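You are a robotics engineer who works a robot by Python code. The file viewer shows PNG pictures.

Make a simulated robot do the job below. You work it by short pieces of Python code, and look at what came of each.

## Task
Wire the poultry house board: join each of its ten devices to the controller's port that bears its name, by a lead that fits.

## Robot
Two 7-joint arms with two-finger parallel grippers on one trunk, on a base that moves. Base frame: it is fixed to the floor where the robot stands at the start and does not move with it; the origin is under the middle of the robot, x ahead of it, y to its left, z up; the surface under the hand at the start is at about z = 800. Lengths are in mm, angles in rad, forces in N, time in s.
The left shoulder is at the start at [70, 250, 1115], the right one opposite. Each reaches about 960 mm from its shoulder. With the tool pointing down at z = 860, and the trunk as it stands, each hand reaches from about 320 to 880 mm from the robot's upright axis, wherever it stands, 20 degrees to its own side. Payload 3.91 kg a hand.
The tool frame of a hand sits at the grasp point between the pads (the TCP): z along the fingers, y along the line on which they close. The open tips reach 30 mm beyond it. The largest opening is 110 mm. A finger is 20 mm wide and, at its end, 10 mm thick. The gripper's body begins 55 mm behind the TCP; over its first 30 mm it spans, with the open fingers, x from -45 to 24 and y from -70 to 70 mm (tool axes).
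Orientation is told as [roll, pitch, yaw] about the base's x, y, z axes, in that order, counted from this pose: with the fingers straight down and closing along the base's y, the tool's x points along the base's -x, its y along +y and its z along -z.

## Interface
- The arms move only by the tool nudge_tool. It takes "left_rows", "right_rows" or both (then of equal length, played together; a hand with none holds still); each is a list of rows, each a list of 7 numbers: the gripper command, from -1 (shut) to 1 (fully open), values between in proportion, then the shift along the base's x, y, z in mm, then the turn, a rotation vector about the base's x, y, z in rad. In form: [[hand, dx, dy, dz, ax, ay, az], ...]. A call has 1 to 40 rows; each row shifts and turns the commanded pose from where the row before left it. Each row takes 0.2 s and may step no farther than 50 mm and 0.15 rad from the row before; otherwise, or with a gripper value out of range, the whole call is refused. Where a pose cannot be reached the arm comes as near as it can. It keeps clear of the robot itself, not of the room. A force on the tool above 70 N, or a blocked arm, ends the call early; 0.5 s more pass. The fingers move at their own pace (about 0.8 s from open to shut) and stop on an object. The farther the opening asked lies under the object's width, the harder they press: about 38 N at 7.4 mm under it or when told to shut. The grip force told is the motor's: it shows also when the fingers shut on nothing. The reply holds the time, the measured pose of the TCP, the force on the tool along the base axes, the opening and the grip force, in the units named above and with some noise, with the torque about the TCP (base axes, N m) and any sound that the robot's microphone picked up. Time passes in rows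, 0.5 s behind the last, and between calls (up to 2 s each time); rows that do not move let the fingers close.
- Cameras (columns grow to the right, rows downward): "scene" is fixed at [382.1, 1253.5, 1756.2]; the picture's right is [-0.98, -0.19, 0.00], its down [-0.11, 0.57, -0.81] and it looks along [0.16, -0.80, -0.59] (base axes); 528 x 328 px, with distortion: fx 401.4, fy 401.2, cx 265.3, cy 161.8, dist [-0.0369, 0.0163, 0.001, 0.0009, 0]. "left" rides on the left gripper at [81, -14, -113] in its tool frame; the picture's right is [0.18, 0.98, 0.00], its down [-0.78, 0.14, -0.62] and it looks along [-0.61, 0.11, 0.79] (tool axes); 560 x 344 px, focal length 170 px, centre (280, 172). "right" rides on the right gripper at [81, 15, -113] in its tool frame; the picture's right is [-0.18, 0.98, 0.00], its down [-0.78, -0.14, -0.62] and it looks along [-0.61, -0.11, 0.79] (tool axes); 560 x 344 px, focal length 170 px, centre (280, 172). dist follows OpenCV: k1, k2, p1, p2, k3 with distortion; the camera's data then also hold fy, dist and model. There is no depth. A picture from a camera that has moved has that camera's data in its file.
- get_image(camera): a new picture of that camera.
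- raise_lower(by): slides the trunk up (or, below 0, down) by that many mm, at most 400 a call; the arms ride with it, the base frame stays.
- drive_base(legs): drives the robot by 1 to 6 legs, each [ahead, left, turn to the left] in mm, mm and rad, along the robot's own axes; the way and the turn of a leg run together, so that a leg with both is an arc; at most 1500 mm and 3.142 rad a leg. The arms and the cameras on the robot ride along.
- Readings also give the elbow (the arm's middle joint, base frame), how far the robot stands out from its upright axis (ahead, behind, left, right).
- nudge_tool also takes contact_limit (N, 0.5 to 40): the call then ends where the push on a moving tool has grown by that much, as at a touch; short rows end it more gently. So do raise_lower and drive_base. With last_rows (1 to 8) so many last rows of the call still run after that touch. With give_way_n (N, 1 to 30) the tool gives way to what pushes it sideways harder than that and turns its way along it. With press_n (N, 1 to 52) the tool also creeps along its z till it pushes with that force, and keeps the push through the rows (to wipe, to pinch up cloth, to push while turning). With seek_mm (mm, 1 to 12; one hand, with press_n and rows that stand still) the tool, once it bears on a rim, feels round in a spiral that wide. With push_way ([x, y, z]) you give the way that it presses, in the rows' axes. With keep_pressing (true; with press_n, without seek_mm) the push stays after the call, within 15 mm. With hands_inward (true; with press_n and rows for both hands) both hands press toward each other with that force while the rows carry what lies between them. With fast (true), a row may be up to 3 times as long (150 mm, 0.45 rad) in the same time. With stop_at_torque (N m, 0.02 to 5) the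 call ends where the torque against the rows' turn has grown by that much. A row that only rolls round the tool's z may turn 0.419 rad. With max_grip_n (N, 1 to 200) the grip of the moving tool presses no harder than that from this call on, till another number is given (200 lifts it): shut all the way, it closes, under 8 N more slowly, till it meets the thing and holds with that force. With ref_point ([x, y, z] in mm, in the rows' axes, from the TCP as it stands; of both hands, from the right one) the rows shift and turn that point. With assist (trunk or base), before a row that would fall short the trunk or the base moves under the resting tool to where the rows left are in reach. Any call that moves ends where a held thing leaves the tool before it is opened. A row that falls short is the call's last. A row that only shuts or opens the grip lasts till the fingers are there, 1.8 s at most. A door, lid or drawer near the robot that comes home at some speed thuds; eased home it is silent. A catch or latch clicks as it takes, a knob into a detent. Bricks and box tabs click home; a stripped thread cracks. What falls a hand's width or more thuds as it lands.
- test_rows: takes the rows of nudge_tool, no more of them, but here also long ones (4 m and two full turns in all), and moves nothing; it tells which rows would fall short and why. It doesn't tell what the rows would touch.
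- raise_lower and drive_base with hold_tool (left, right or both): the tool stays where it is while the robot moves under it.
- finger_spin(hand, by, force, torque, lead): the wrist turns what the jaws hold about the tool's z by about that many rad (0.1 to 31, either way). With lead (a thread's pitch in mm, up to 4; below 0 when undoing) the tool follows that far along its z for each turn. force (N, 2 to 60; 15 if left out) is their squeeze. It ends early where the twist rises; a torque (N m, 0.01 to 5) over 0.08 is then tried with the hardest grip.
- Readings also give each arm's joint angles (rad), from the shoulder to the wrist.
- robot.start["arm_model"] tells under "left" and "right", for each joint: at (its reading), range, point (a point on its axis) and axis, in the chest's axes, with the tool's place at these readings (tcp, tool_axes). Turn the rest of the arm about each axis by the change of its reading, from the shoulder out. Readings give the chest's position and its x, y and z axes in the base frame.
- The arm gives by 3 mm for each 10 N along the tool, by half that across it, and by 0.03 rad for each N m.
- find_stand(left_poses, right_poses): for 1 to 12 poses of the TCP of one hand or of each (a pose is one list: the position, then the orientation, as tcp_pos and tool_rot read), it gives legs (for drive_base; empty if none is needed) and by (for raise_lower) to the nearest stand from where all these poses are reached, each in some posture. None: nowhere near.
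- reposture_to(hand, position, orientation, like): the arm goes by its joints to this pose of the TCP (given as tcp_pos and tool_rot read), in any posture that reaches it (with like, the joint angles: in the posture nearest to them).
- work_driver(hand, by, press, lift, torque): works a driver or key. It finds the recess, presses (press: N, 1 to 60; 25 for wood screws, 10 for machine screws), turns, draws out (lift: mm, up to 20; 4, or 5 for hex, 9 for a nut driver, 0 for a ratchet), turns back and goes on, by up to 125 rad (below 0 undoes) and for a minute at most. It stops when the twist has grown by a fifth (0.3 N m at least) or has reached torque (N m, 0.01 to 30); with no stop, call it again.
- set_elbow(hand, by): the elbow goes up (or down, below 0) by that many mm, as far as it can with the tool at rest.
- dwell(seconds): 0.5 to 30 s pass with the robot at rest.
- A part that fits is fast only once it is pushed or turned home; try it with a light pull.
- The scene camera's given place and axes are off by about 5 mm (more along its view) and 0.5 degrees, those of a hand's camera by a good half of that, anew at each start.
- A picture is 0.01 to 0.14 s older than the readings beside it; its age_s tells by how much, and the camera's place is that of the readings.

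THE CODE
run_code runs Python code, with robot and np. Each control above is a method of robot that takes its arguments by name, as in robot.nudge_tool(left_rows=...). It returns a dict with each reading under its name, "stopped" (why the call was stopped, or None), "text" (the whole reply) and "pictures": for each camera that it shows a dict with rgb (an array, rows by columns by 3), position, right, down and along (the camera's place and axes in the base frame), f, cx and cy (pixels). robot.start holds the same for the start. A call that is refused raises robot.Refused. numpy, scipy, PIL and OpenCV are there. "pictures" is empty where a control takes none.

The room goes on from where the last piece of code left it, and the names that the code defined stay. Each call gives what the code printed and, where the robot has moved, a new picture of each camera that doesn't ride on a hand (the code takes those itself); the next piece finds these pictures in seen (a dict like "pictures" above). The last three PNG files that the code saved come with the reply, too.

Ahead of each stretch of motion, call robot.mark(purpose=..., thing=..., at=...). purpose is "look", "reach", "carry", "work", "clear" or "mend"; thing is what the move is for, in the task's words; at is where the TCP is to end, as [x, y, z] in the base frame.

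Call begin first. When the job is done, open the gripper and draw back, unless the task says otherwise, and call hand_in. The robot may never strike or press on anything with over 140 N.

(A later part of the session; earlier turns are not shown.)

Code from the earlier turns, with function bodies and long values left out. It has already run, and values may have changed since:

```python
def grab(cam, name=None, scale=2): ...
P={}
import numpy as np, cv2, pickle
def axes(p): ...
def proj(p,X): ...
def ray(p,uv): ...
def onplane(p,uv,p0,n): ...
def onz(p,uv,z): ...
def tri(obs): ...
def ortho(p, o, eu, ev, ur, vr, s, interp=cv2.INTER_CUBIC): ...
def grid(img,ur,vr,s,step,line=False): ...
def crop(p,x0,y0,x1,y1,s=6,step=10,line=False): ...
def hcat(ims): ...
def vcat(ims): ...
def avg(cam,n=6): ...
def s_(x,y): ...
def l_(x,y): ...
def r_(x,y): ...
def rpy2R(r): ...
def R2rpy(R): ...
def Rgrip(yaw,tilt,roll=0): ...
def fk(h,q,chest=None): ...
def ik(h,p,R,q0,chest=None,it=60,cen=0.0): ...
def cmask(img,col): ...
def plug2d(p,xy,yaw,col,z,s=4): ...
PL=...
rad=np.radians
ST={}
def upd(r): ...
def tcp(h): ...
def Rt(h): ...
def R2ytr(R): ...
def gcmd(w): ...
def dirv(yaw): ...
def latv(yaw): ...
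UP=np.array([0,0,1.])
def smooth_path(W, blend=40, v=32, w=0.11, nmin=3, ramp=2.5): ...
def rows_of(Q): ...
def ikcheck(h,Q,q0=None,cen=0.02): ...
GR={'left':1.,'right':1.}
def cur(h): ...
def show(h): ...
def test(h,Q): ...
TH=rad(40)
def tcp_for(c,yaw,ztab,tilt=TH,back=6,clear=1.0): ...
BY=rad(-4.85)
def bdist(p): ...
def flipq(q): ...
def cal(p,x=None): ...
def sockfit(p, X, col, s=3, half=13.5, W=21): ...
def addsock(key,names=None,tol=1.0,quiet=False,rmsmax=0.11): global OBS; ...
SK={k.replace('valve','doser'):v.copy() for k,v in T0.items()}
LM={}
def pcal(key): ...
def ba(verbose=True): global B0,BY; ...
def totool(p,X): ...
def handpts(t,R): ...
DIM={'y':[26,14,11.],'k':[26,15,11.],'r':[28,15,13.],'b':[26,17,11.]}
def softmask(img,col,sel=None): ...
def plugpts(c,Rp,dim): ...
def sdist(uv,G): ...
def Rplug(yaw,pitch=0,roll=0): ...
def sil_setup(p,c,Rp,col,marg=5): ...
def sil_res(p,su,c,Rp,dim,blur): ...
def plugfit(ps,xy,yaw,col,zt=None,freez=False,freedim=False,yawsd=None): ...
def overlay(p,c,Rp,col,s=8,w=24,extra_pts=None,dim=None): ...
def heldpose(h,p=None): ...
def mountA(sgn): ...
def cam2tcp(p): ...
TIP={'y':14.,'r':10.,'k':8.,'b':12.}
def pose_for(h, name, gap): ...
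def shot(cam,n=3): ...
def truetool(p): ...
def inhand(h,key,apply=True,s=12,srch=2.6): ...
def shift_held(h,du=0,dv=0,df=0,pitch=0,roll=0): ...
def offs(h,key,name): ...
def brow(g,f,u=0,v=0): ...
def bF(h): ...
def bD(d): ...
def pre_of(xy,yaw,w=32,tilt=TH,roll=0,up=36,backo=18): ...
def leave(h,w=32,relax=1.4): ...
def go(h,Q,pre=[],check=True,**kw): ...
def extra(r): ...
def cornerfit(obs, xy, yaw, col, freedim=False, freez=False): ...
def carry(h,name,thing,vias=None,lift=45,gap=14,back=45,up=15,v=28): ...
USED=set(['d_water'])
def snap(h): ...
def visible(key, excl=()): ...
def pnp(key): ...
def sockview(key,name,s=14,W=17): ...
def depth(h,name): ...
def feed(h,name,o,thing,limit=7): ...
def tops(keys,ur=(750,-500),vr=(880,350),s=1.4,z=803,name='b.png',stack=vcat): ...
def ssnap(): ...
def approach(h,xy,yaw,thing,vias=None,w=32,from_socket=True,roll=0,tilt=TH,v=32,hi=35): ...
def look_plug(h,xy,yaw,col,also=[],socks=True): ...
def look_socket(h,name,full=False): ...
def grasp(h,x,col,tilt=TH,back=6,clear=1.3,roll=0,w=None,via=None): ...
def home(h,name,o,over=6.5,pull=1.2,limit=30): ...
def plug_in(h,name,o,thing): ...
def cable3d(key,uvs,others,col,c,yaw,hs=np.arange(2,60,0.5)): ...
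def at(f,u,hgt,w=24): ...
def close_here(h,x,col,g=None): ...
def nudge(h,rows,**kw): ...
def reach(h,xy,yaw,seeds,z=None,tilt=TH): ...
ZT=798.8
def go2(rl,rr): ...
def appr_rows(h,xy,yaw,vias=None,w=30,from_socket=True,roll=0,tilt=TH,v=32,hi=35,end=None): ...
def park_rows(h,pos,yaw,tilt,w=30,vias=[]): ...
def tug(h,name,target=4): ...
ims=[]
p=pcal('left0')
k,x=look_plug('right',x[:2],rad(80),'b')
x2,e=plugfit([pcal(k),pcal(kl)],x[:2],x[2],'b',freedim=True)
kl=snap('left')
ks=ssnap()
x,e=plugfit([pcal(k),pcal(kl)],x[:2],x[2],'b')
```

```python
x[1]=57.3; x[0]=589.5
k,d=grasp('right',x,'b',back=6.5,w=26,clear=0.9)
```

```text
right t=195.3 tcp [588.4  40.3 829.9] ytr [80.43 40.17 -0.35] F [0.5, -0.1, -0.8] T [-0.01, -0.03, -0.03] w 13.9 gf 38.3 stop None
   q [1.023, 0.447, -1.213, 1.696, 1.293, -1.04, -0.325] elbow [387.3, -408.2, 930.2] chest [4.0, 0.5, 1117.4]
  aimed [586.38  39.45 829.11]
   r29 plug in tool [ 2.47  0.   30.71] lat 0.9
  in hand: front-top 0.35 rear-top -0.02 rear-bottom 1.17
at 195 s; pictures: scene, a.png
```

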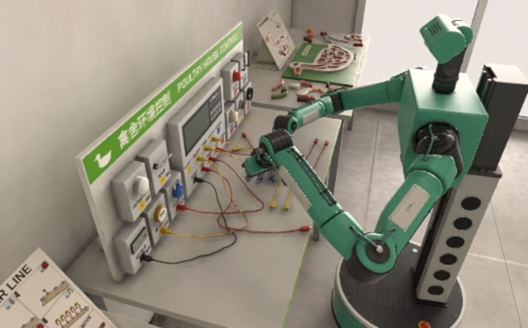

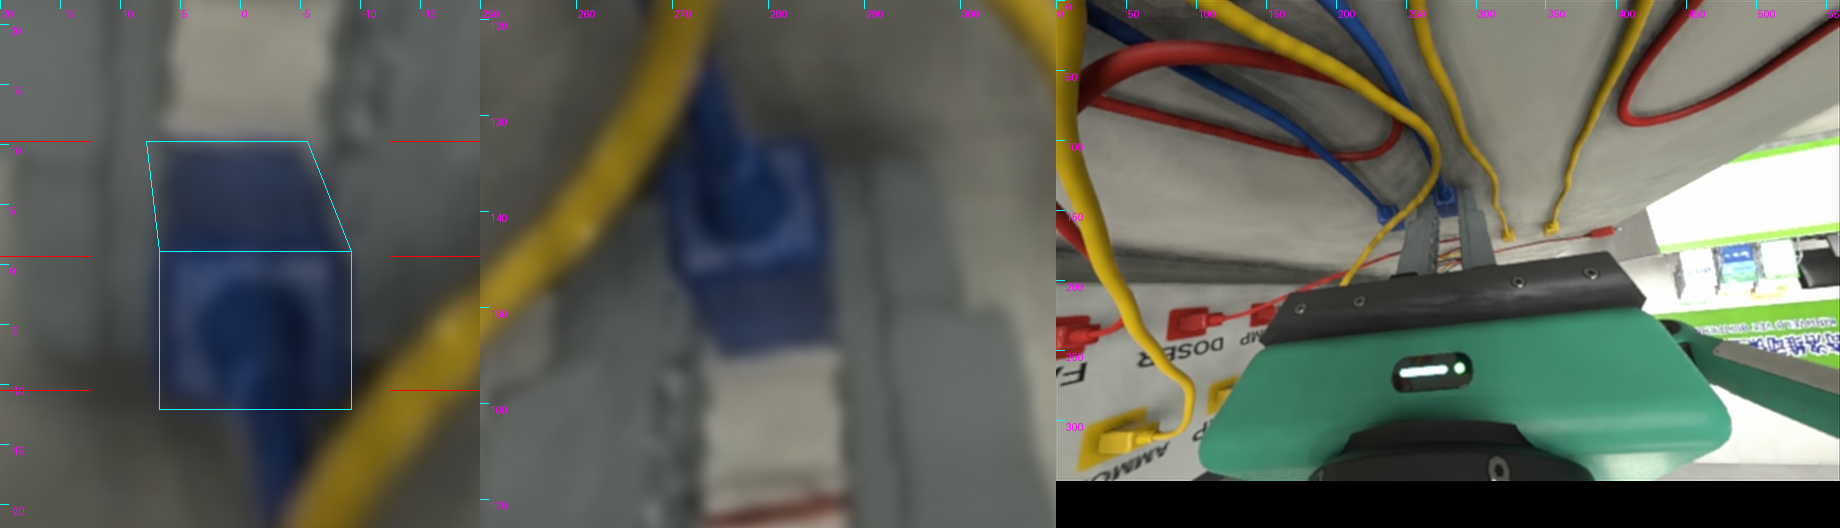

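```python
shift_held('right',dv=0.45,df=0.3)
pi_=pose_for('right','c_modem',14); c=cur('right'); c[6]=-1
a=pi_.copy(); a[:3]+=-dirv(BY)*40+UP*12; a[3]+=rad(4)
m1=c+np.r_[-28,0,26,0,0,0,0]; m2=c+(a-c)*0.2; m2[:3]=(556,10,950); m3=c+(a-c)*0.7; m3[:3]=(650,-55,1000)
Q=smooth_path([c,m1,m2,m3,a,pi_],v=24,blend=30)
robot.mark(purpose='carry',thing='blue lead to the controller port MODEM',at=pose_for('right','c_modem',-15)[:3].tolist())
go('right',Q)
k,d,o=look_socket('right','c_modem')
kl=snap('left'); tops([kl],(300,-500),(850,380),s=2.0)
```

```text
ik right worst 0.0 q [ 1.33  0.28 -1.24  1.41  0.67 -1.48  1.11] elbow [ 450. -341. 1033.] wrist [ 644.  -34. 1108.]
 right t=199.7 tcp [768.9 -43.3 957.2] ytr [-5.06 39.82 -0.09] F [0.2, -0.4, 0.3] T [-0.01, 0.02, 0.0] w 13.9 gf 38.3 stop None
   q [1.29, 0.262, -1.169, 1.412, 0.616, -1.511, 1.07] elbow [447.7, -335.7, 1015.0] chest [4.4, 2.4, 1115.5]
  pose fix [-0.6  -0.44 -1.02] [-0.01 -0.01  0.07] res px [0.12 0.09 0.09 0.09]
  in hand: front-top -0.41 rear-top -0.14 rear-bottom 0.28
  to go: ahead 14.71 left 0.94 up 2.61 | plug yaw off -0.12 pitch -0.42 roll -0.10
   r30
at 200 s; pictures: scene, a.png, b.png
```

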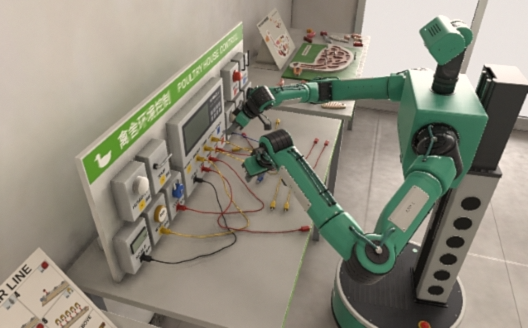

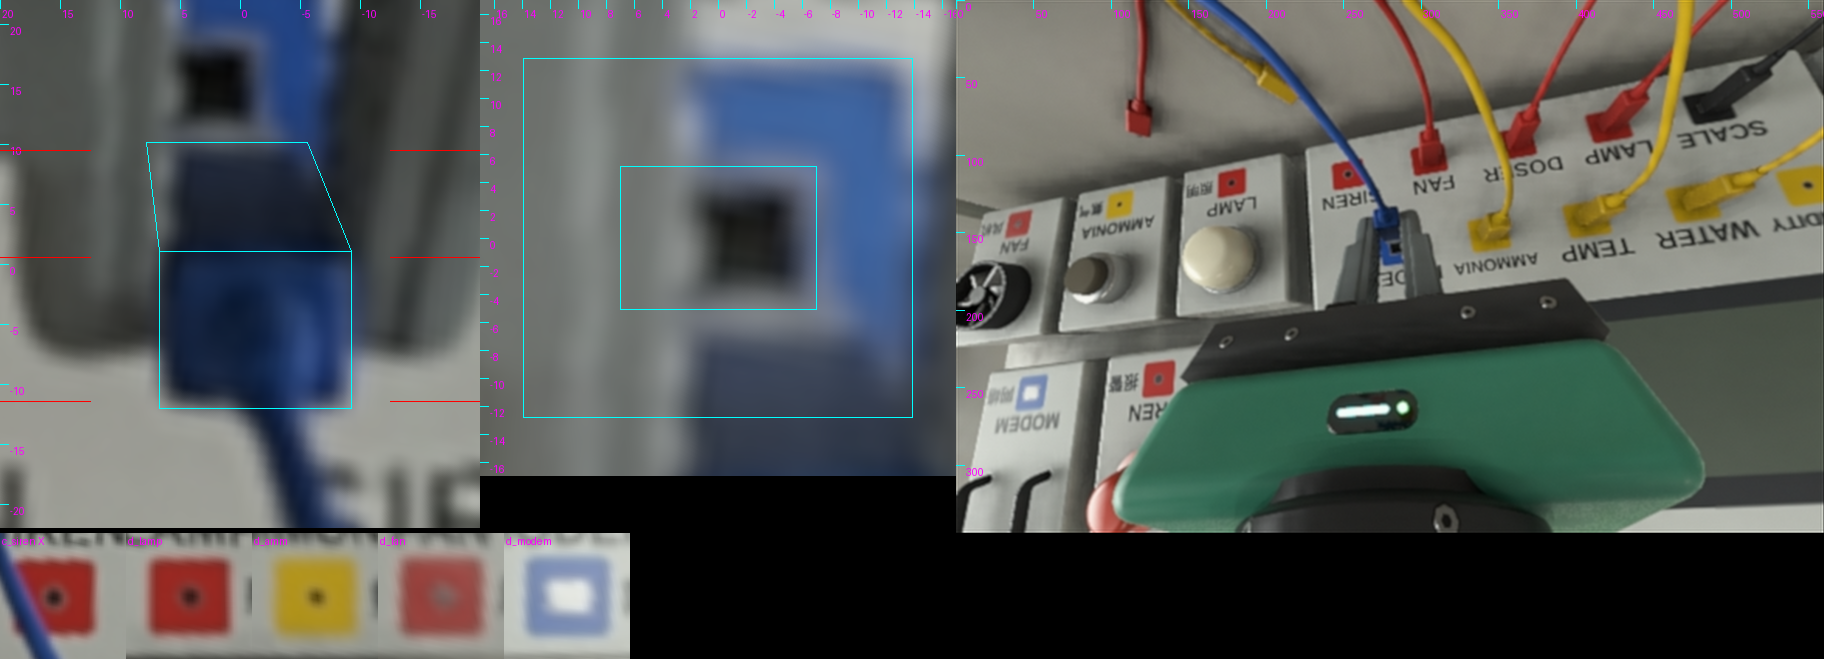

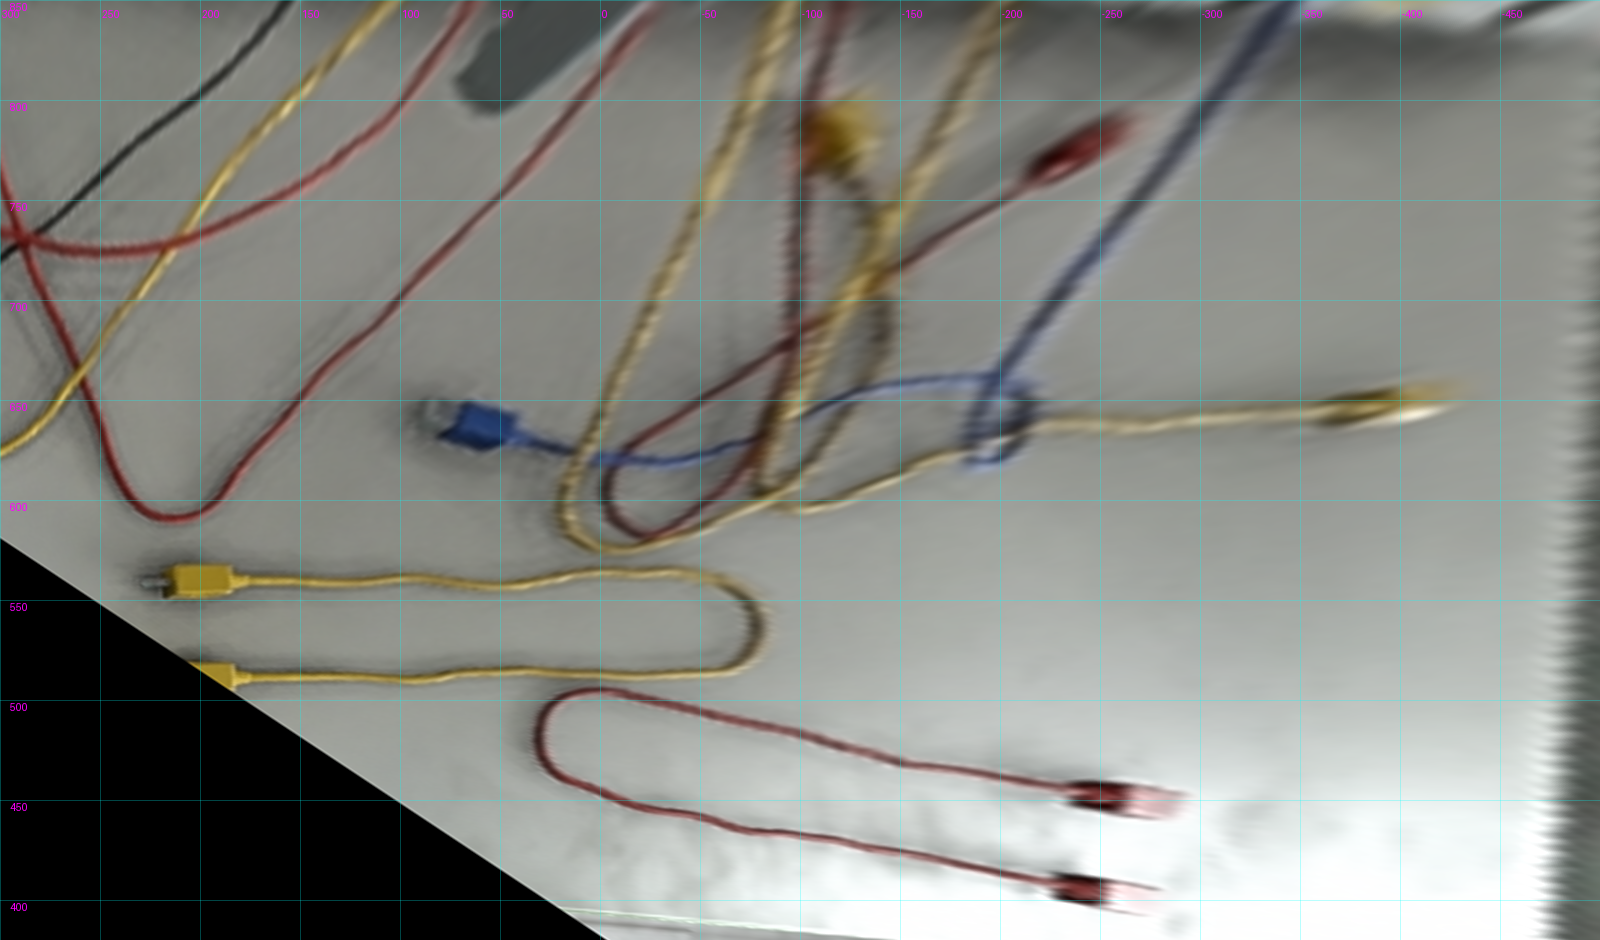

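```python
o=o+np.array([0,0.1,-0.35])
k,o=plug_in('right','c_modem',o,'push the blue plug into the port MODEM')
if 'c_modem' in USED: tug('right','c_modem')
d,I=inhand('right',k); hcat([I,sockview(k,'c_modem')]).save('a.png')
```

```text
>> stopped in row 14 (right hand): the force on the tool changed by as much as was asked; the commanded pose now lies on the row's line, as far along as the tool got
  moved [24.1  -0.12  1.3 ] F [-1.77  0.75 -0.9 ] w 13.9
   r31 3 sockets  to go: ahead -9.48 left -0.10 up -0.05 | plug yaw off -0.00 pitch -0.58 roll -0.02
   >> heard: snap
  moved [5.77 0.6  0.1 ] F [ 1.78  0.25 -0.2 ] w 13.9
   r32 3 sockets  to go: ahead -15.10 left -0.01 up -0.08 | plug yaw off -0.05 pitch -0.12 roll 0.08
  in hand: front-top 2.66 rear-top -0.22 rear-bottom 0.21
at 206 s; pictures: scene, a.png
```

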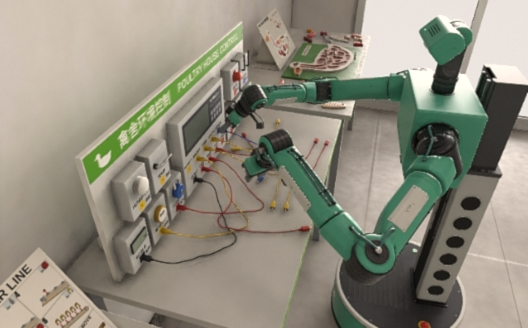

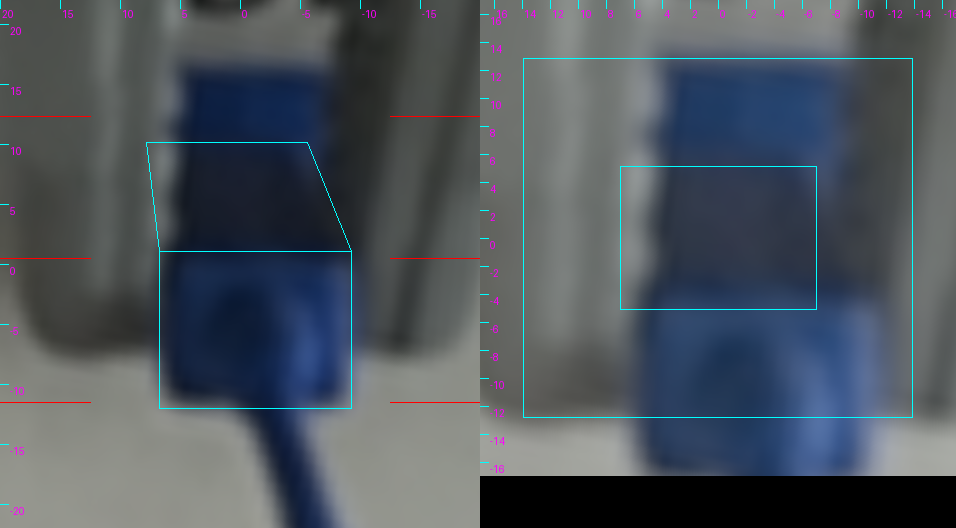

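```python
kl=snap('left'); ks=ssnap()
xY2a,e=plugfit([pcal(k),pcal(kl),pcal(ks)],(779,-110),rad(33),'y'); print(xY2a[:2],np.degrees(xY2a[2]),e)
hcat([overlay(pcal(n),np.r_[xY2a[:2],ZT+6],Rplug(xY2a[2]),'y',s=9) for n in (k,kl)]).save('a.png')
ch0=np.array(ST['chest position'])
def reach(h,xy,yaw,z=None,tilt=TH,dch=(0,0,0),seed=[1.1,0.4,-1.2,1.3,0.8,-1.2,0.7]):
    g=tcp_for(xy,yaw,ZT,tilt) if z is None else np.r_[xy,z]
    q,e,er,pts=ik(h,g+np.array([-4,0,4]),Rgrip(yaw,tilt),seed,ch0+dch,cen=0.03,it=150); return '%s err %.1f %.3f %s'%(h[0],e,er,q)
for dch in [(0,0,0),(50,0,0),(50,-90,0),(50,-130,0)]:
    print(dch)
    for nm,xy,a,hs in [('Y2a',xY2a[:2],np.degrees(xY2a[2]),'l'),('Y3b',(647,-398),-84,'lr'),('R3a',(773,-238),-57,'lr'),('R4b',(402,-255),-98,'l'),('R2b',(432,298),-155,'l'),('Y4b',(511,202),85,'l'),('Y4a',(559,202),90,'r'),('Ba',(636,55),76,'r')]:
        print('  ',nm,*[reach({'l':'left','r':'right'}[h],np.array(xy,float),rad(a),dch=np.array(dch)) for h in hs])
    for nm,hs in [('d_hum','l'),('d_temp','l'),('d_siren','l'),('d_amm','l'),('d_fan','l'),('c_hum','r')]:
        t=SK[nm]-dirv(BY)*26+UP*24; print('  ',nm,*[reach({'l':'left','r':'right'}[h],t[:2],BY,z=t[2],dch=np.array(dch)) for h in hs])
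```

```text
[821.14 -98.75] 16.983164734122 0.4234775039089376
(0, 0, 0)
   Y2a l err 0.0 0.000 [ 1.26 -0.25 -1.33  0.67  0.47 -1.29  1.3 ]
   Y3b l err 113.1 0.128 [ 1.29 -0.4  -1.45  0.41  1.66 -0.88 -0.69] r err 0.0 0.000 [ 1.24  0.76 -1.45  1.56  0.79 -1.91  2.2 ]
   R3a l err 0.0 0.000 [ 1.24 -0.21 -1.28  0.69  1.21 -0.85 -0.18] r err 0.0 0.000 [ 1.19  0.37 -1.28  1.24  0.51 -1.73  1.74]
   R4b l err 0.0 0.000 [ 1.07  0.04 -1.45  1.75  1.15 -1.04 -0.09]
   R2b l err 0.0 0.000 [ 1.16  1.05 -1.4   1.79  1.98 -1.71 -1.97]
   Y4b l err 0.0 0.000 [ 1.63  0.42 -2.02  1.89  1.37 -1.84  2.97]
   Y4a r err 0.0 0.000 [ 1.11  0.14 -1.33  1.5   1.32 -1.02 -0.35]
   Ba r err 0.0 0.000 [ 1.08  0.42 -1.24  1.58  1.33 -1.01 -0.31]
   d_hum l err 0.0 0.000 [ 1.42  0.76 -0.99  0.89  1.21 -1.17 -0.05]
   d_temp l err 0.0 0.000 [ 1.4   0.73 -1.05  1.16  1.1  -1.21  0.27]
   d_siren l err 95.3 0.111 [ 1.66 -0.4  -1.47  0.37  1.03 -1.19  0.88]
   d_amm l err 1284.1 2.829 [ 2.97 -0.38  0.39  0.03  2.15 -0.45 -3.  ]
   d_fan l err 348.4 0.394 [ 1.37 -0.35 -1.51  0.35  0.69 -1.17  1.16]
   c_hum r err 208.8 0.223 [ 1.55 -0.4  -1.24  0.03  0.71 -1.07  0.88]
(50, 0, 0)
   Y2a l err 0.0 0.000 [ 1.22 -0.14 -1.37  0.97  0.46 -1.45  1.41]
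   Y3b l err 18.8 0.022 [ 1.24 -0.4  -1.43  0.73  1.44 -0.87 -0.43] r err 0.0 0.000 [ 1.31  0.85 -1.58  1.74  0.87 -1.91  2.33]
   R3a l err 0.0 0.000 [ 1.2  -0.11 -1.32  0.99  1.07 -0.9   0.06] r err 0.0 0.000 [ 1.19  0.47 -1.35  1.45  0.57 -1.81  1.86]
   R4b l err 0.0 0.000 [ 1.04  0.03 -1.49  1.86  1.04 -1.07  0.05]
   R2b l err 0.0 0.000 [ 1.08  1.14 -1.35  1.94  1.96 -1.68 -1.91]
   Y4b l err 1.4 0.065 [ 1.47  0.48 -1.85  2.03  1.29 -2.01  3.  ]
   Y4a r err 0.0 0.000 [ 1.09  0.17 -1.37  1.65  1.23 -1.02 -0.2 ]
   Ba r err 0.0 0.000 [ 1.05  0.47 -1.27  1.75  1.24 -1.   -0.18]
   d_hum l err 0.0 0.000 [ 1.36  0.91 -0.99  1.16  1.23 -1.19  0.08]
   d_temp l err 0.0 0.000 [ 1.36  0.85 -1.06  1.39  1.11 -1.25  0.38]
   d_siren l err 0.0 0.000 [ 1.61 -0.38 -1.39  0.74  0.87 -1.35  1.06]
   d_amm l err 138.9 0.159 [ 1.38 -0.4  -1.52  0.48  0.75 -1.13  1.12]
   d_fan l err 273.8 0.310 [ 1.38 -0.4  -1.54  0.46  0.71 -1.22  1.23]
   c_hum r err 37.2 0.044 [ 1.51 -0.4  -1.45  0.52  0.8  -1.27  1.14]
(50, -90, 0)
   Y2a l err 0.0 0.000 [ 1.18  0.09 -1.33  1.22  0.46 -1.48  1.39]
   Y3b l err 0.0 0.000 [ 1.17 -0.15 -1.37  1.12  1.3  -0.95 -0.31] r err 0.0 0.000 [ 1.48  0.65 -1.81  1.72  1.07 -1.89  2.55]
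   R3a l err 0.0 0.000 [ 1.15  0.11 -1.28  1.23  1.07 -0.95  0.05] r err 0.0 0.000 [ 1.22  0.28 -1.39  1.35  0.58 -1.86  1.93]
   R4b l err 0.0 0.000 [ 1.01  0.26 -1.45  2.07  1.06 -1.09  0.01]
   R2b l err 0.0 0.000 [ 1.04  1.27 -1.3   1.85  1.95 -1.76 -2.13]
   Y4b l err 0.0 0.000 [ 1.55  0.7  -1.96  2.12  1.21 -1.92  2.94]
   Y4a r err 0.0 0.000 [ 1.12 -0.05 -1.4   1.44  1.22 -0.99 -0.18]
   Ba r err 0.0 0.000 [ 1.09  0.27 -1.31  1.62  1.16 -1.   -0.08]
   d_hum l err 0.0 0.000 [ 1.39  0.92 -0.95  0.92  1.3  -1.19 -0.18]
   d_temp l err 0.0 0.000 [ 1.35  0.93 -1.01  1.26  1.2  -1.21  0.17]
   d_siren l err 0.0 0.000 [ 1.57 -0.11 -1.38  1.11  0.86 -1.43  1.12]
   d_amm l err 0.0 0.000 [ 1.3  -0.26 -1.4   0.92  0.59 -1.28  1.15]
   d_fan l err 104.5 0.113 [ 1.39 -0.4  -1.56  0.65  0.75 -1.21  1.22]
   c_hum r err 1129.3 3.072 [ 2.97 -0.4  -0.01  0.03  1.74 -0.66 -3.  ]
(50, -130, 0)
   Y2a l err 0.0 0.000 [ 1.17  0.18 -1.32  1.31  0.46 -1.48  1.37]
   Y3b l err 0.0 0.000 [ 1.15 -0.05 -1.35  1.24  1.29 -0.97 -0.29] r err 0.0 0.000 [ 1.52  0.56 -1.87  1.7   1.15 -1.87  2.63]
   R3a l err 0.0 0.000 [ 1.13  0.2  -1.26  1.3   1.09 -0.96  0.02] r err 0.0 0.000 [ 1.22  0.19 -1.4   1.28  0.58 -1.87  1.95]
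   R4b l err 0.0 0.000 [ 0.99  0.37 -1.43  2.14  1.09 -1.08 -0.03]
   R2b l err 0.0 0.000 [ 1.02  1.32 -1.28  1.79  1.93 -1.8  -2.23]
   Y4b l err 0.0 0.000 [ 1.5   0.83 -1.9   2.15  1.11 -1.95  2.84]
   Y4a r err 0.0 0.000 [ 1.14 -0.15 -1.42  1.32  1.23 -0.97 -0.19]
   Ba r err 0.0 0.000 [ 1.1   0.18 -1.33  1.55  1.14 -1.   -0.05]
   d_hum l err 0.0 0.000 [ 1.42  0.9  -0.93  0.77  1.33 -1.19 -0.32]
   d_temp l err 0.0 0.000 [ 1.35  0.95 -0.99  1.19  1.24 -1.19  0.07]
   d_siren l err 0.0 0.000 [ 1.56 -0.01 -1.37  1.23  0.87 -1.45  1.12]
   d_amm l err 0.0 0.000 [ 1.28 -0.15 -1.38  1.07  0.58 -1.32  1.16]
   d_fan l err 78.5 0.091 [ 1.37 -0.4  -1.51  0.6   0.72 -1.18  1.16]
   c_hum r err 358.5 0.417 [ 1.54 -0.4  -1.4   0.06  0.75 -1.19  1.09]
at 206 s; pictures: a.png
```

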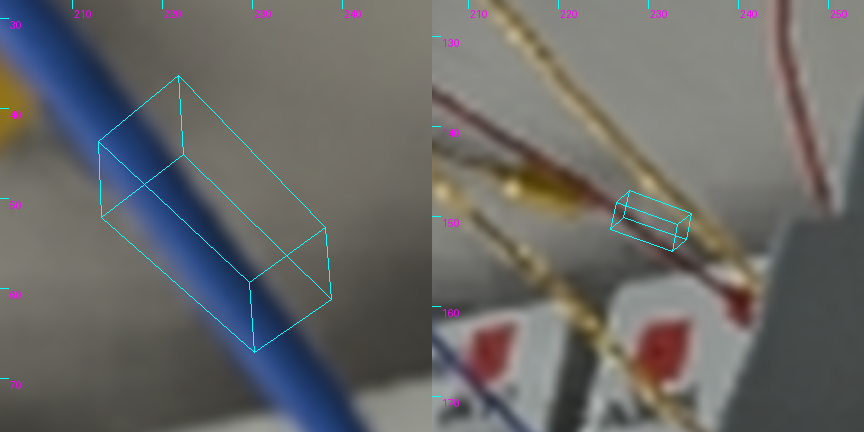

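```python
x1,e=plugfit([pcal('r27')],(779,-112),rad(33),'y'); print(x1[:2],np.degrees(x1[2]),e)
x2,e=plugfit([pcal(ks)],(779,-112),rad(33),'y'); print(x2[:2],np.degrees(x2[2]),e)
hcat([overlay(pcal(n),np.r_[x1[:2],ZT+6],Rplug(x1[2]),'y',s=9) for n in ('r27','r30',kl,ks)]).save('a.png')
xY2a=x1
rl,g=appr_rows('left',x1[:2],x1[2],from_socket=False,vias=[(0.6,(680,-60,1020))],w=28,hi=50)
print(robot.test_rows(left_rows=rl)['text']); print(reach('left',x1[:2],x1[2]))
```

```text
[ 781.53 -114.95] 29.3315036959573 0.08917081921517293
[ 782.88 -120.66] 13.901743622255692 0.11766284588289823
 ik left worst 0.0 q [ 1.34 -0.29 -1.45  0.77  0.59 -1.54  1.58] elbow [ 439.  118. 1032.] wrist [ 640. -192. 1015.]
left hand would fall short: row 11, 12, 13, 14, 15, 16, 17, 18 (row 11: the arm would meet the other arm; short by 17.0 mm and 0.035 rad; the last pose is in reach with the trunk moved by 50.0 mm; with assist the robot looks for a place from which the rows are in reach)
l err 0.0 0.000 [ 1.26 -0.32 -1.36  0.65  0.45 -1.46  1.52]
at 206 s; pictures: scene, a.png
```

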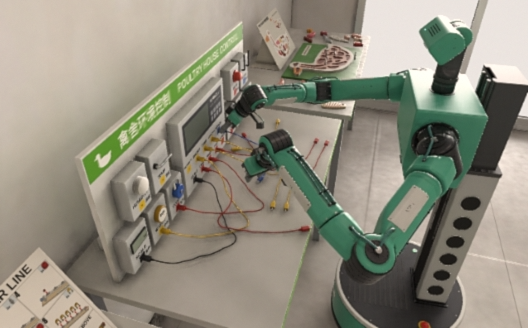

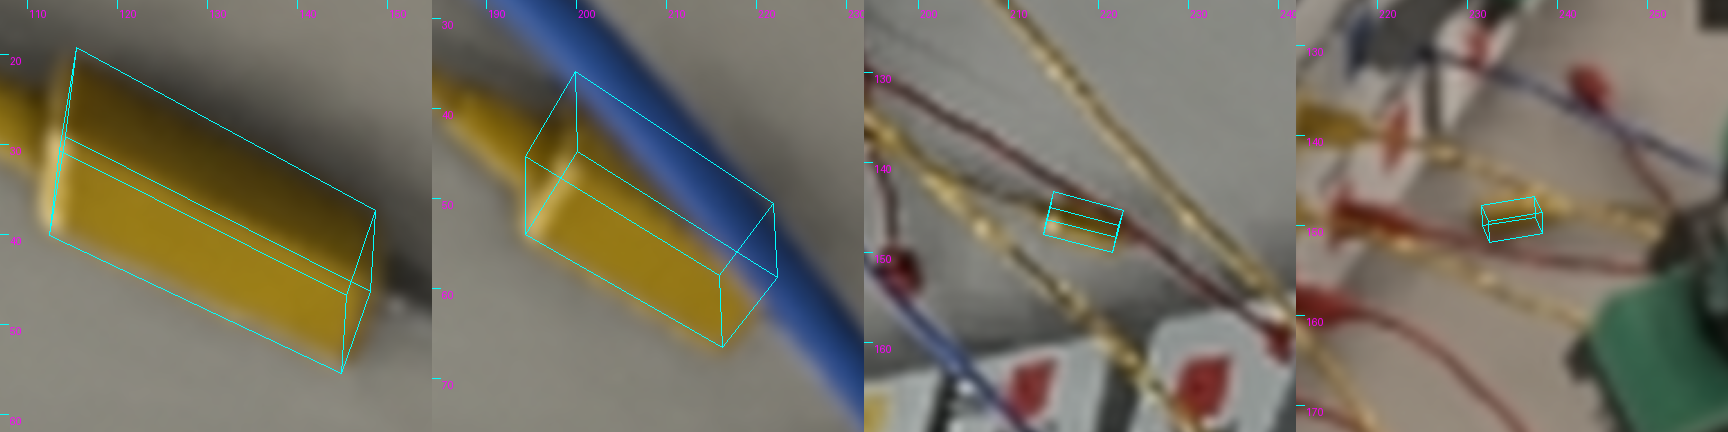

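```python
rr=park_rows('right',(600,-440,1030),rad(20),rad(28),vias=[(0.3,(690,-170,1025))])
c=cur('left'); pre,g=pre_of(xY2a[:2],xY2a[2],28)
pre[:3]+=-latv(xY2a[2])*0
a=pre.copy(); a[:3]+=np.array([-12,-14,55]); m=c+(a-c)*0.7; m[:3]=(690,-80,1030)
Q=smooth_path([c,m,a,pre],blend=35); ikcheck('left',Q)
rl=[[GR['left'],0,0,0,0,0,0]]*4+rows_of(Q); print(len(rl),len(rr))
robot.mark(purpose='reach',thing='yellow lead for TEMP, second plug',at=g.tolist())
go2(rl,rr)
k,x=look_plug('left',xY2a[:2],xY2a[2],'y')
kr=snap('right'); crop(P[kr],200,40,500,200,5,20).save('b.png')
```

```text
ik right worst 0.0 q [ 1.25  1.28 -0.97  1.83  1.48 -1.4   0.16] elbow [ 197. -627. 1087.] wrist [ 512. -471. 1202.]
 ik left worst 0.0 q [ 1.36 -0.29 -1.49  0.77  0.63 -1.53  1.6 ] elbow [ 440.  119. 1039.] wrist [ 640. -192. 1015.]
25 20
 left t=212.2 tcp [ 749.5 -130.2  865.4] ytr [29.35 39.99  0.09] F [-0.2, -0.3, -0.2] T [-0.01, -0.01, -0.02] w 28.7 gf 0.1 stop None
   q [1.279, -0.281, -1.319, 0.794, 0.44, -1.576, 1.532] elbow [435.9, 121.2, 1014.1] chest [4.7, -2.6, 1114.7]
 right t=212.2 tcp [ 598.9 -438.4 1032. ] ytr [20.1  28.02  0.3 ] F [1.1, -0.2, -0.2] T [0.0, 0.02, -0.02] w 30.0 gf 0.2 stop None
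   q [1.11, 1.241, -0.768, 1.843, 1.436, -1.473, 0.171] elbow [204.6, -623.0, 1062.8] chest [4.7, -2.6, 1114.7]
  pose fix [ 0.35 -0.72  0.08] [-0.05 -0.03 -0.03] res px [0.03]
   l49 plug [ 786.26 -117.06] yaw 20.6 rms 0.10
at 212 s; pictures: scene, a.png, b.png
```

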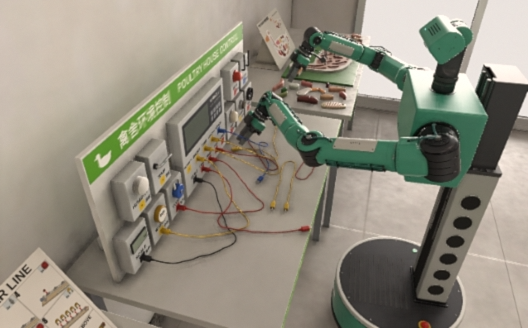

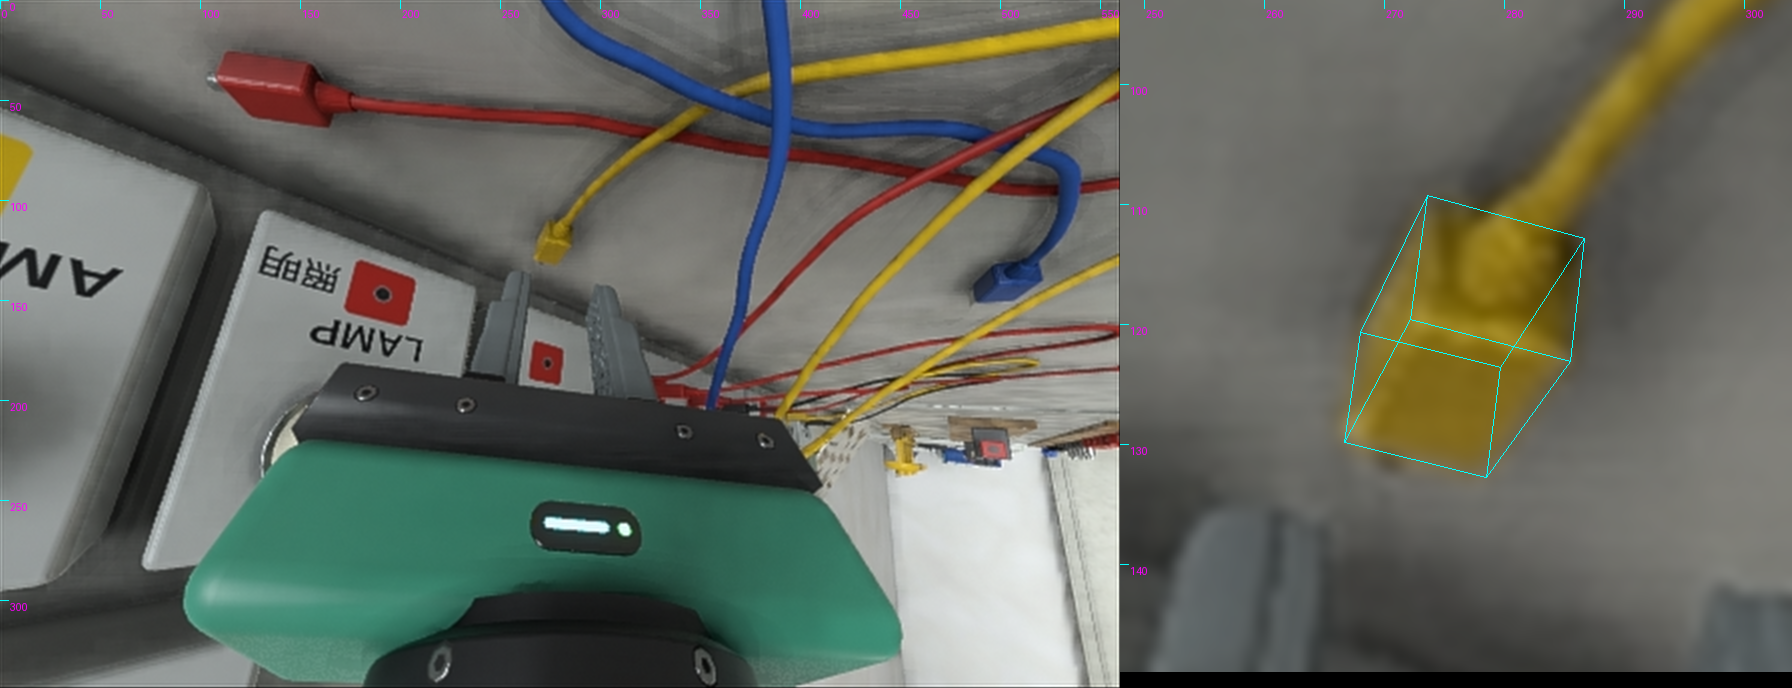

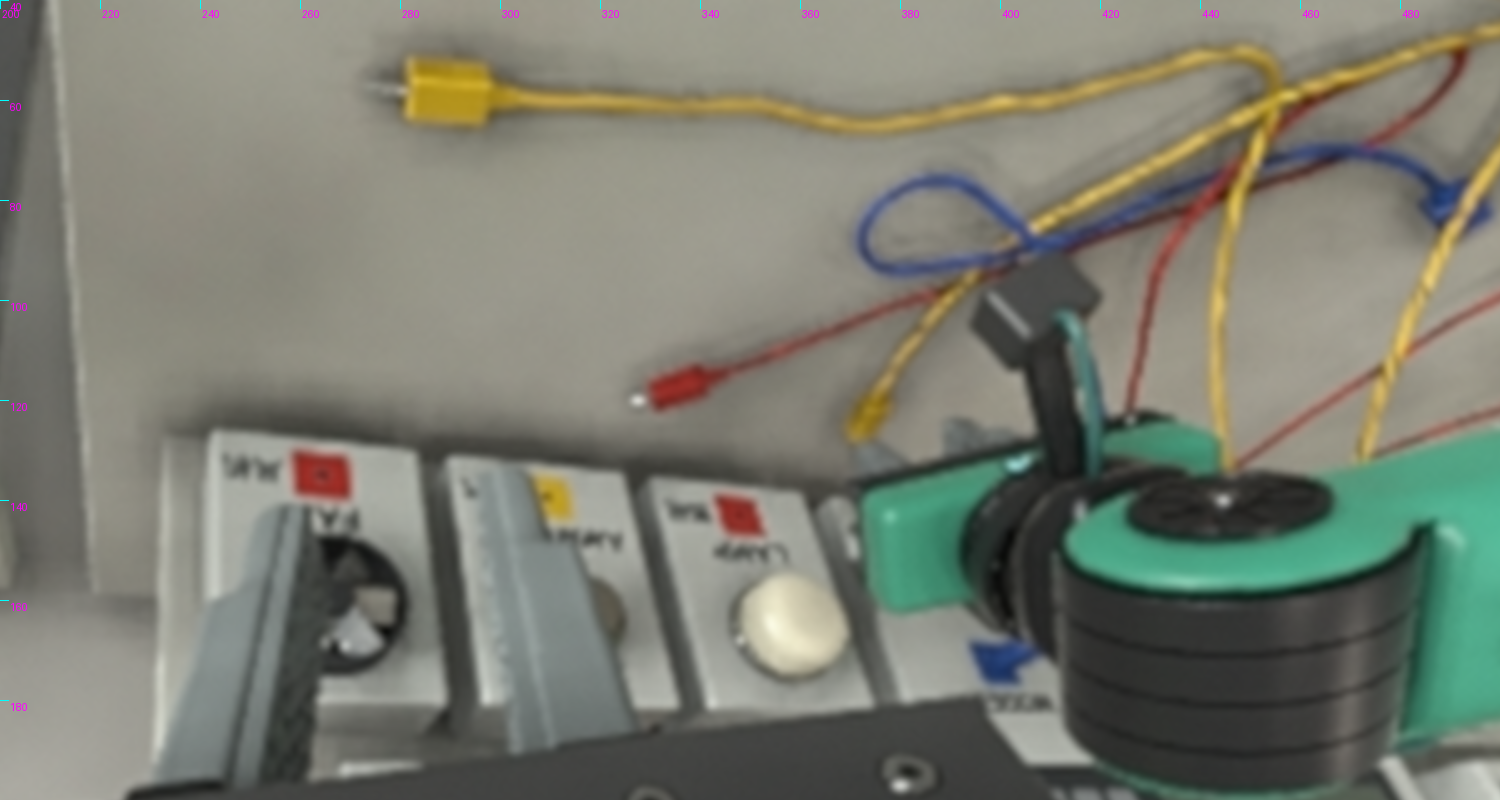

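```python
g=tcp_for(x[:2],x[2],ZT); Q=smooth_path([cur('left'),np.r_[g,x[2],TH,0,GR['left']]],v=14); print(robot.test_rows(left_rows=rows_of(Q))['text'])
k,d=grasp('left',x,'y',back=6.5)
```

```text
every row is in reach
 left t=214.5 tcp [ 769.3 -124.7  830.2] ytr [20.83 39.76  0.18] F [0.2, -0.2, -0.6] T [0.0, 0.03, -0.01] w 13.8 gf 37.9 stop None
   q [1.239, -0.248, -1.335, 0.777, 0.435, -1.417, 1.412] elbow [432.0, 131.6, 994.0] chest [4.7, -2.7, 1114.7]
  aimed [ 769.3  -123.45  829.51]
   l50 plug in tool [ 2.01  0.   30.92] lat 0.7
  in hand: front-top -0.65 rear-top 0.66 rear-bottom 0.15
at 215 s; pictures: scene, a.png
```

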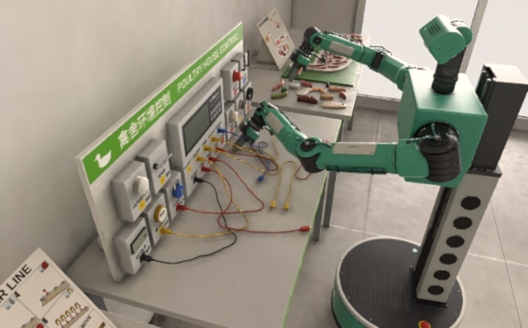

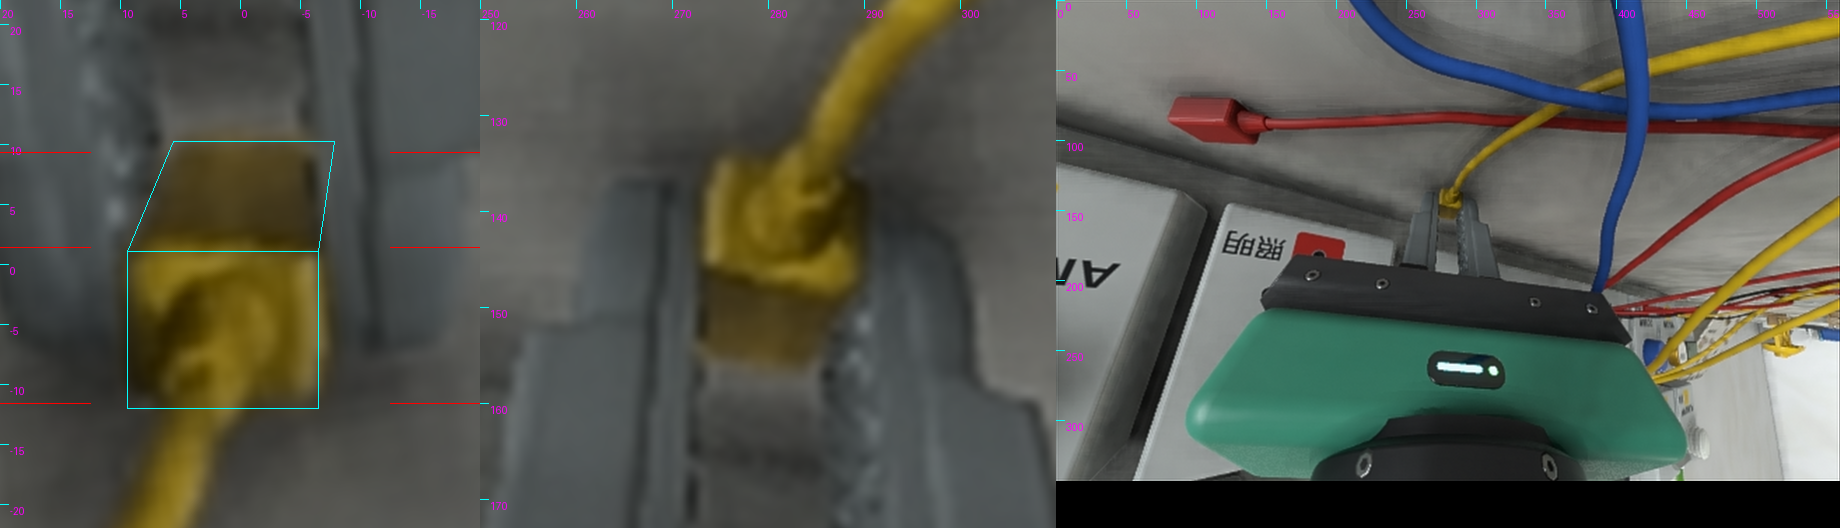

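```python
shift_held('left',dv=0.3)
c=cur('left'); c[6]=-1
W=[c,c+np.r_[-22,-12,70,0,0,0,0],np.r_[660,-140,1080,rad(12),TH,0,-1],np.r_[640,-20,1270,rad(0),TH,0,-1]]
Q=smooth_path(W,v=28,blend=50)
robot.mark(purpose='carry',thing='yellow lead to the TEMP device',at=pose_for('left','d_temp',-14)[:3].tolist())
go('left',Q)
kr=snap('right'); crop(P[kr],260,0,560,200,5,20).save('b.png'); ks=ssnap(); crop(P[ks],170,40,330,240,5,20).save('a.png')
```

```text
ik left worst 0.0 q [ 1.92  0.19 -1.22  1.46  1.19 -1.8   1.16] elbow [ 440.  305. 1259.] wrist [ 514.  -20. 1420.]
 left t=219.1 tcp [ 640.3  -17.7 1269.2] ytr [-0.21 39.99  0.09] F [0.2, -0.3, 0.0] T [0.01, -0.02, -0.02] w 13.8 gf 37.7 stop None
   q [1.894, 0.187, -1.183, 1.47, 1.159, -1.82, 1.152] elbow [441.4, 306.2, 1247.9] chest [3.6, -1.8, 1113.9]
at 219 s; pictures: scene, b.png, a.png
```

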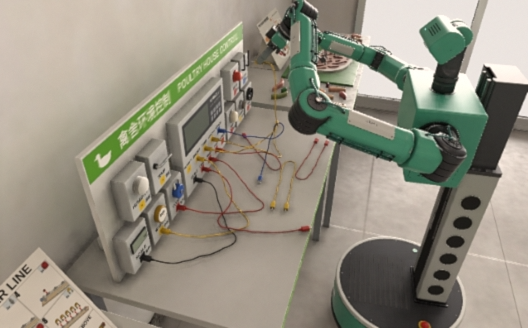

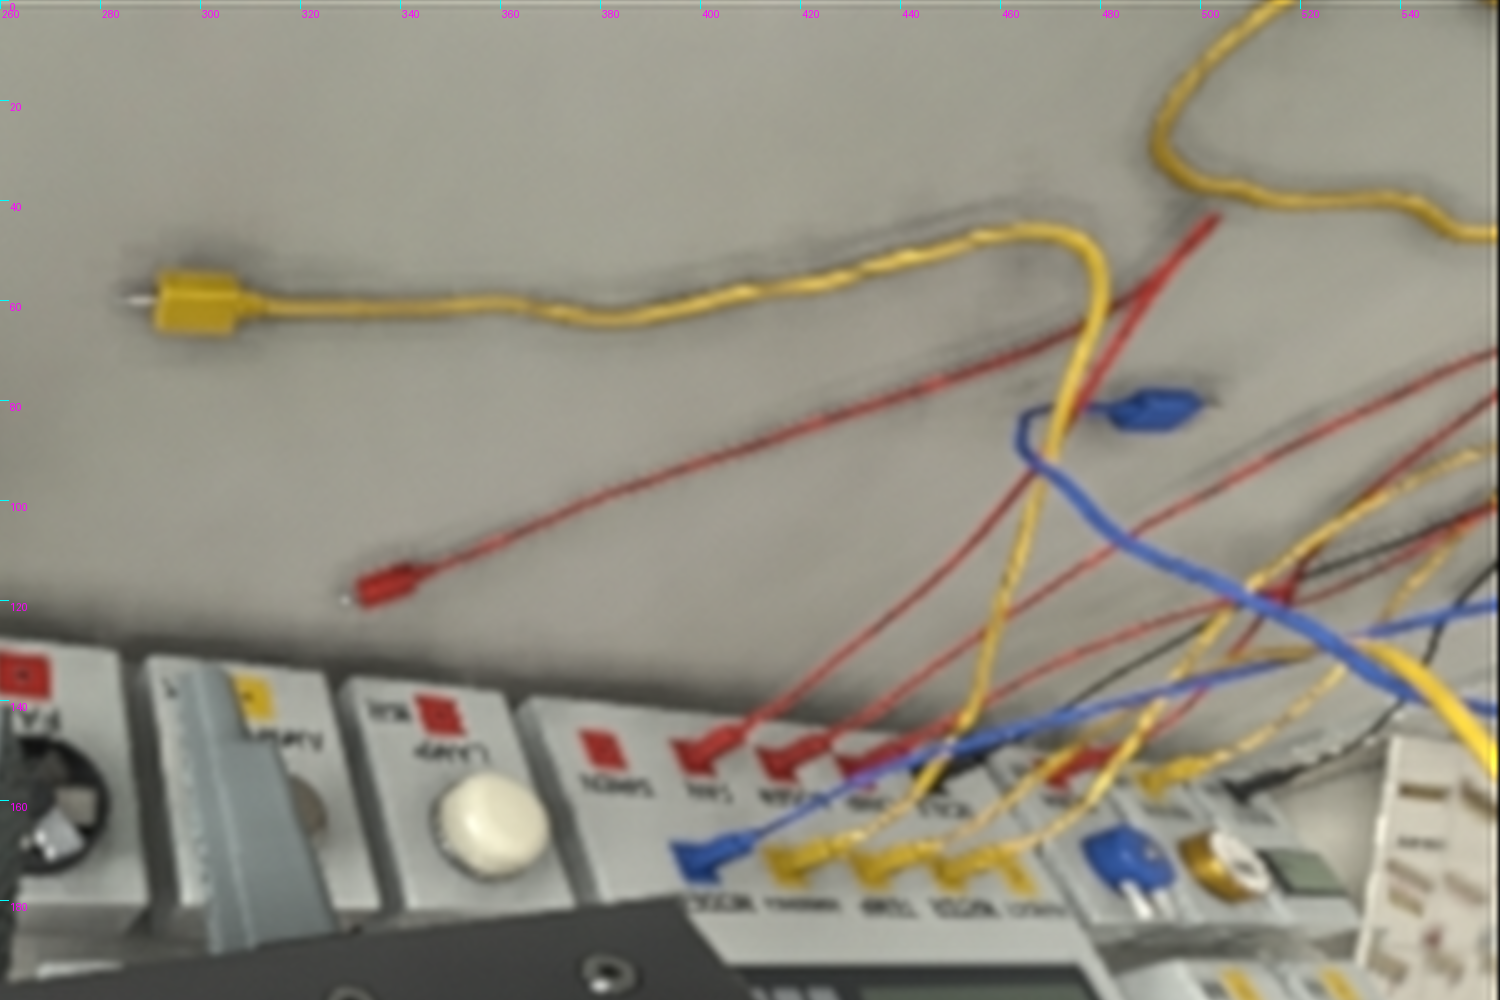

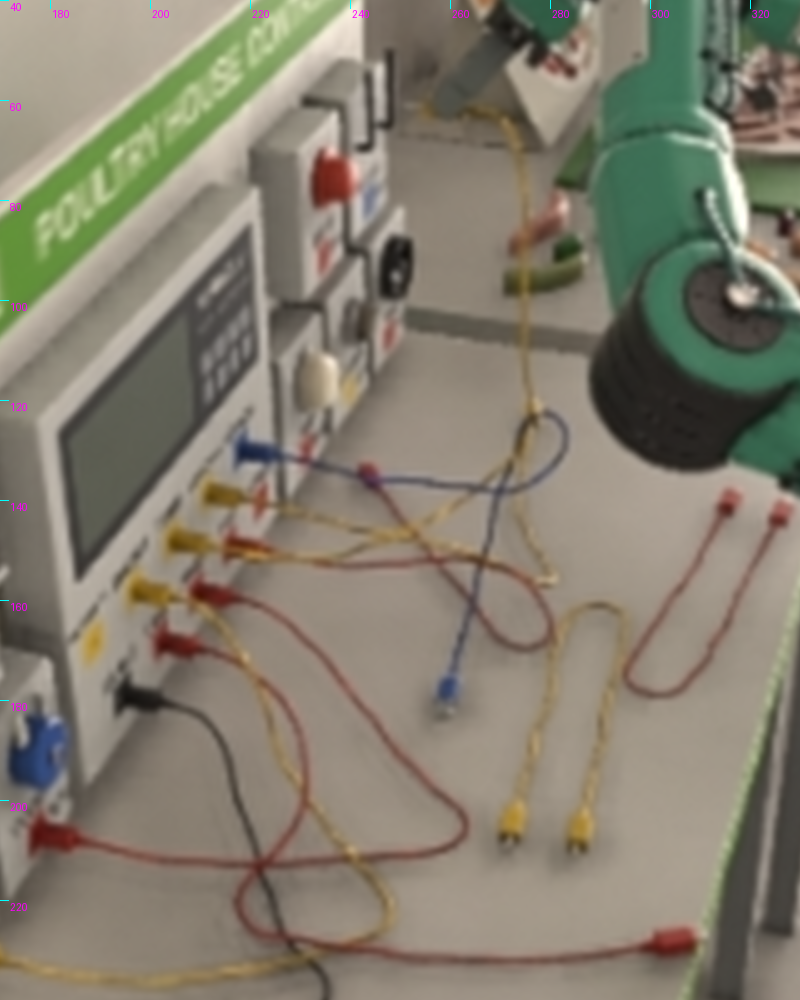

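```python
P[ks]=shot('scene',12); P[kr]=shot('right',10)
crop(P[ks],235,105,300,165,16,5).save('a.png'); crop(P[kr],460,80,560,190,10,10).save('b.png')
ps,pr=pcal(ks),pcal(kr)
for a,b in [((276,122),(540,138)),((270,139),(548,122)),((264,166),(466,93))]:
    print(tri([(ps,a),(pr,b)]))
```

```text
(array([598.7 , -65.71, 988.44]), [[0.0, 0.0], [-0.1, 0.1]])
(array([605.7 ,   5.19, 952.21]), [[0.7, 0.4], [-2.1, 1.7]])
(array([642.41,  -2.  , 825.28]), [[-2.6, -1.5], [5.3, -5.9]])
at 219 s; pictures: a.png, b.png
```

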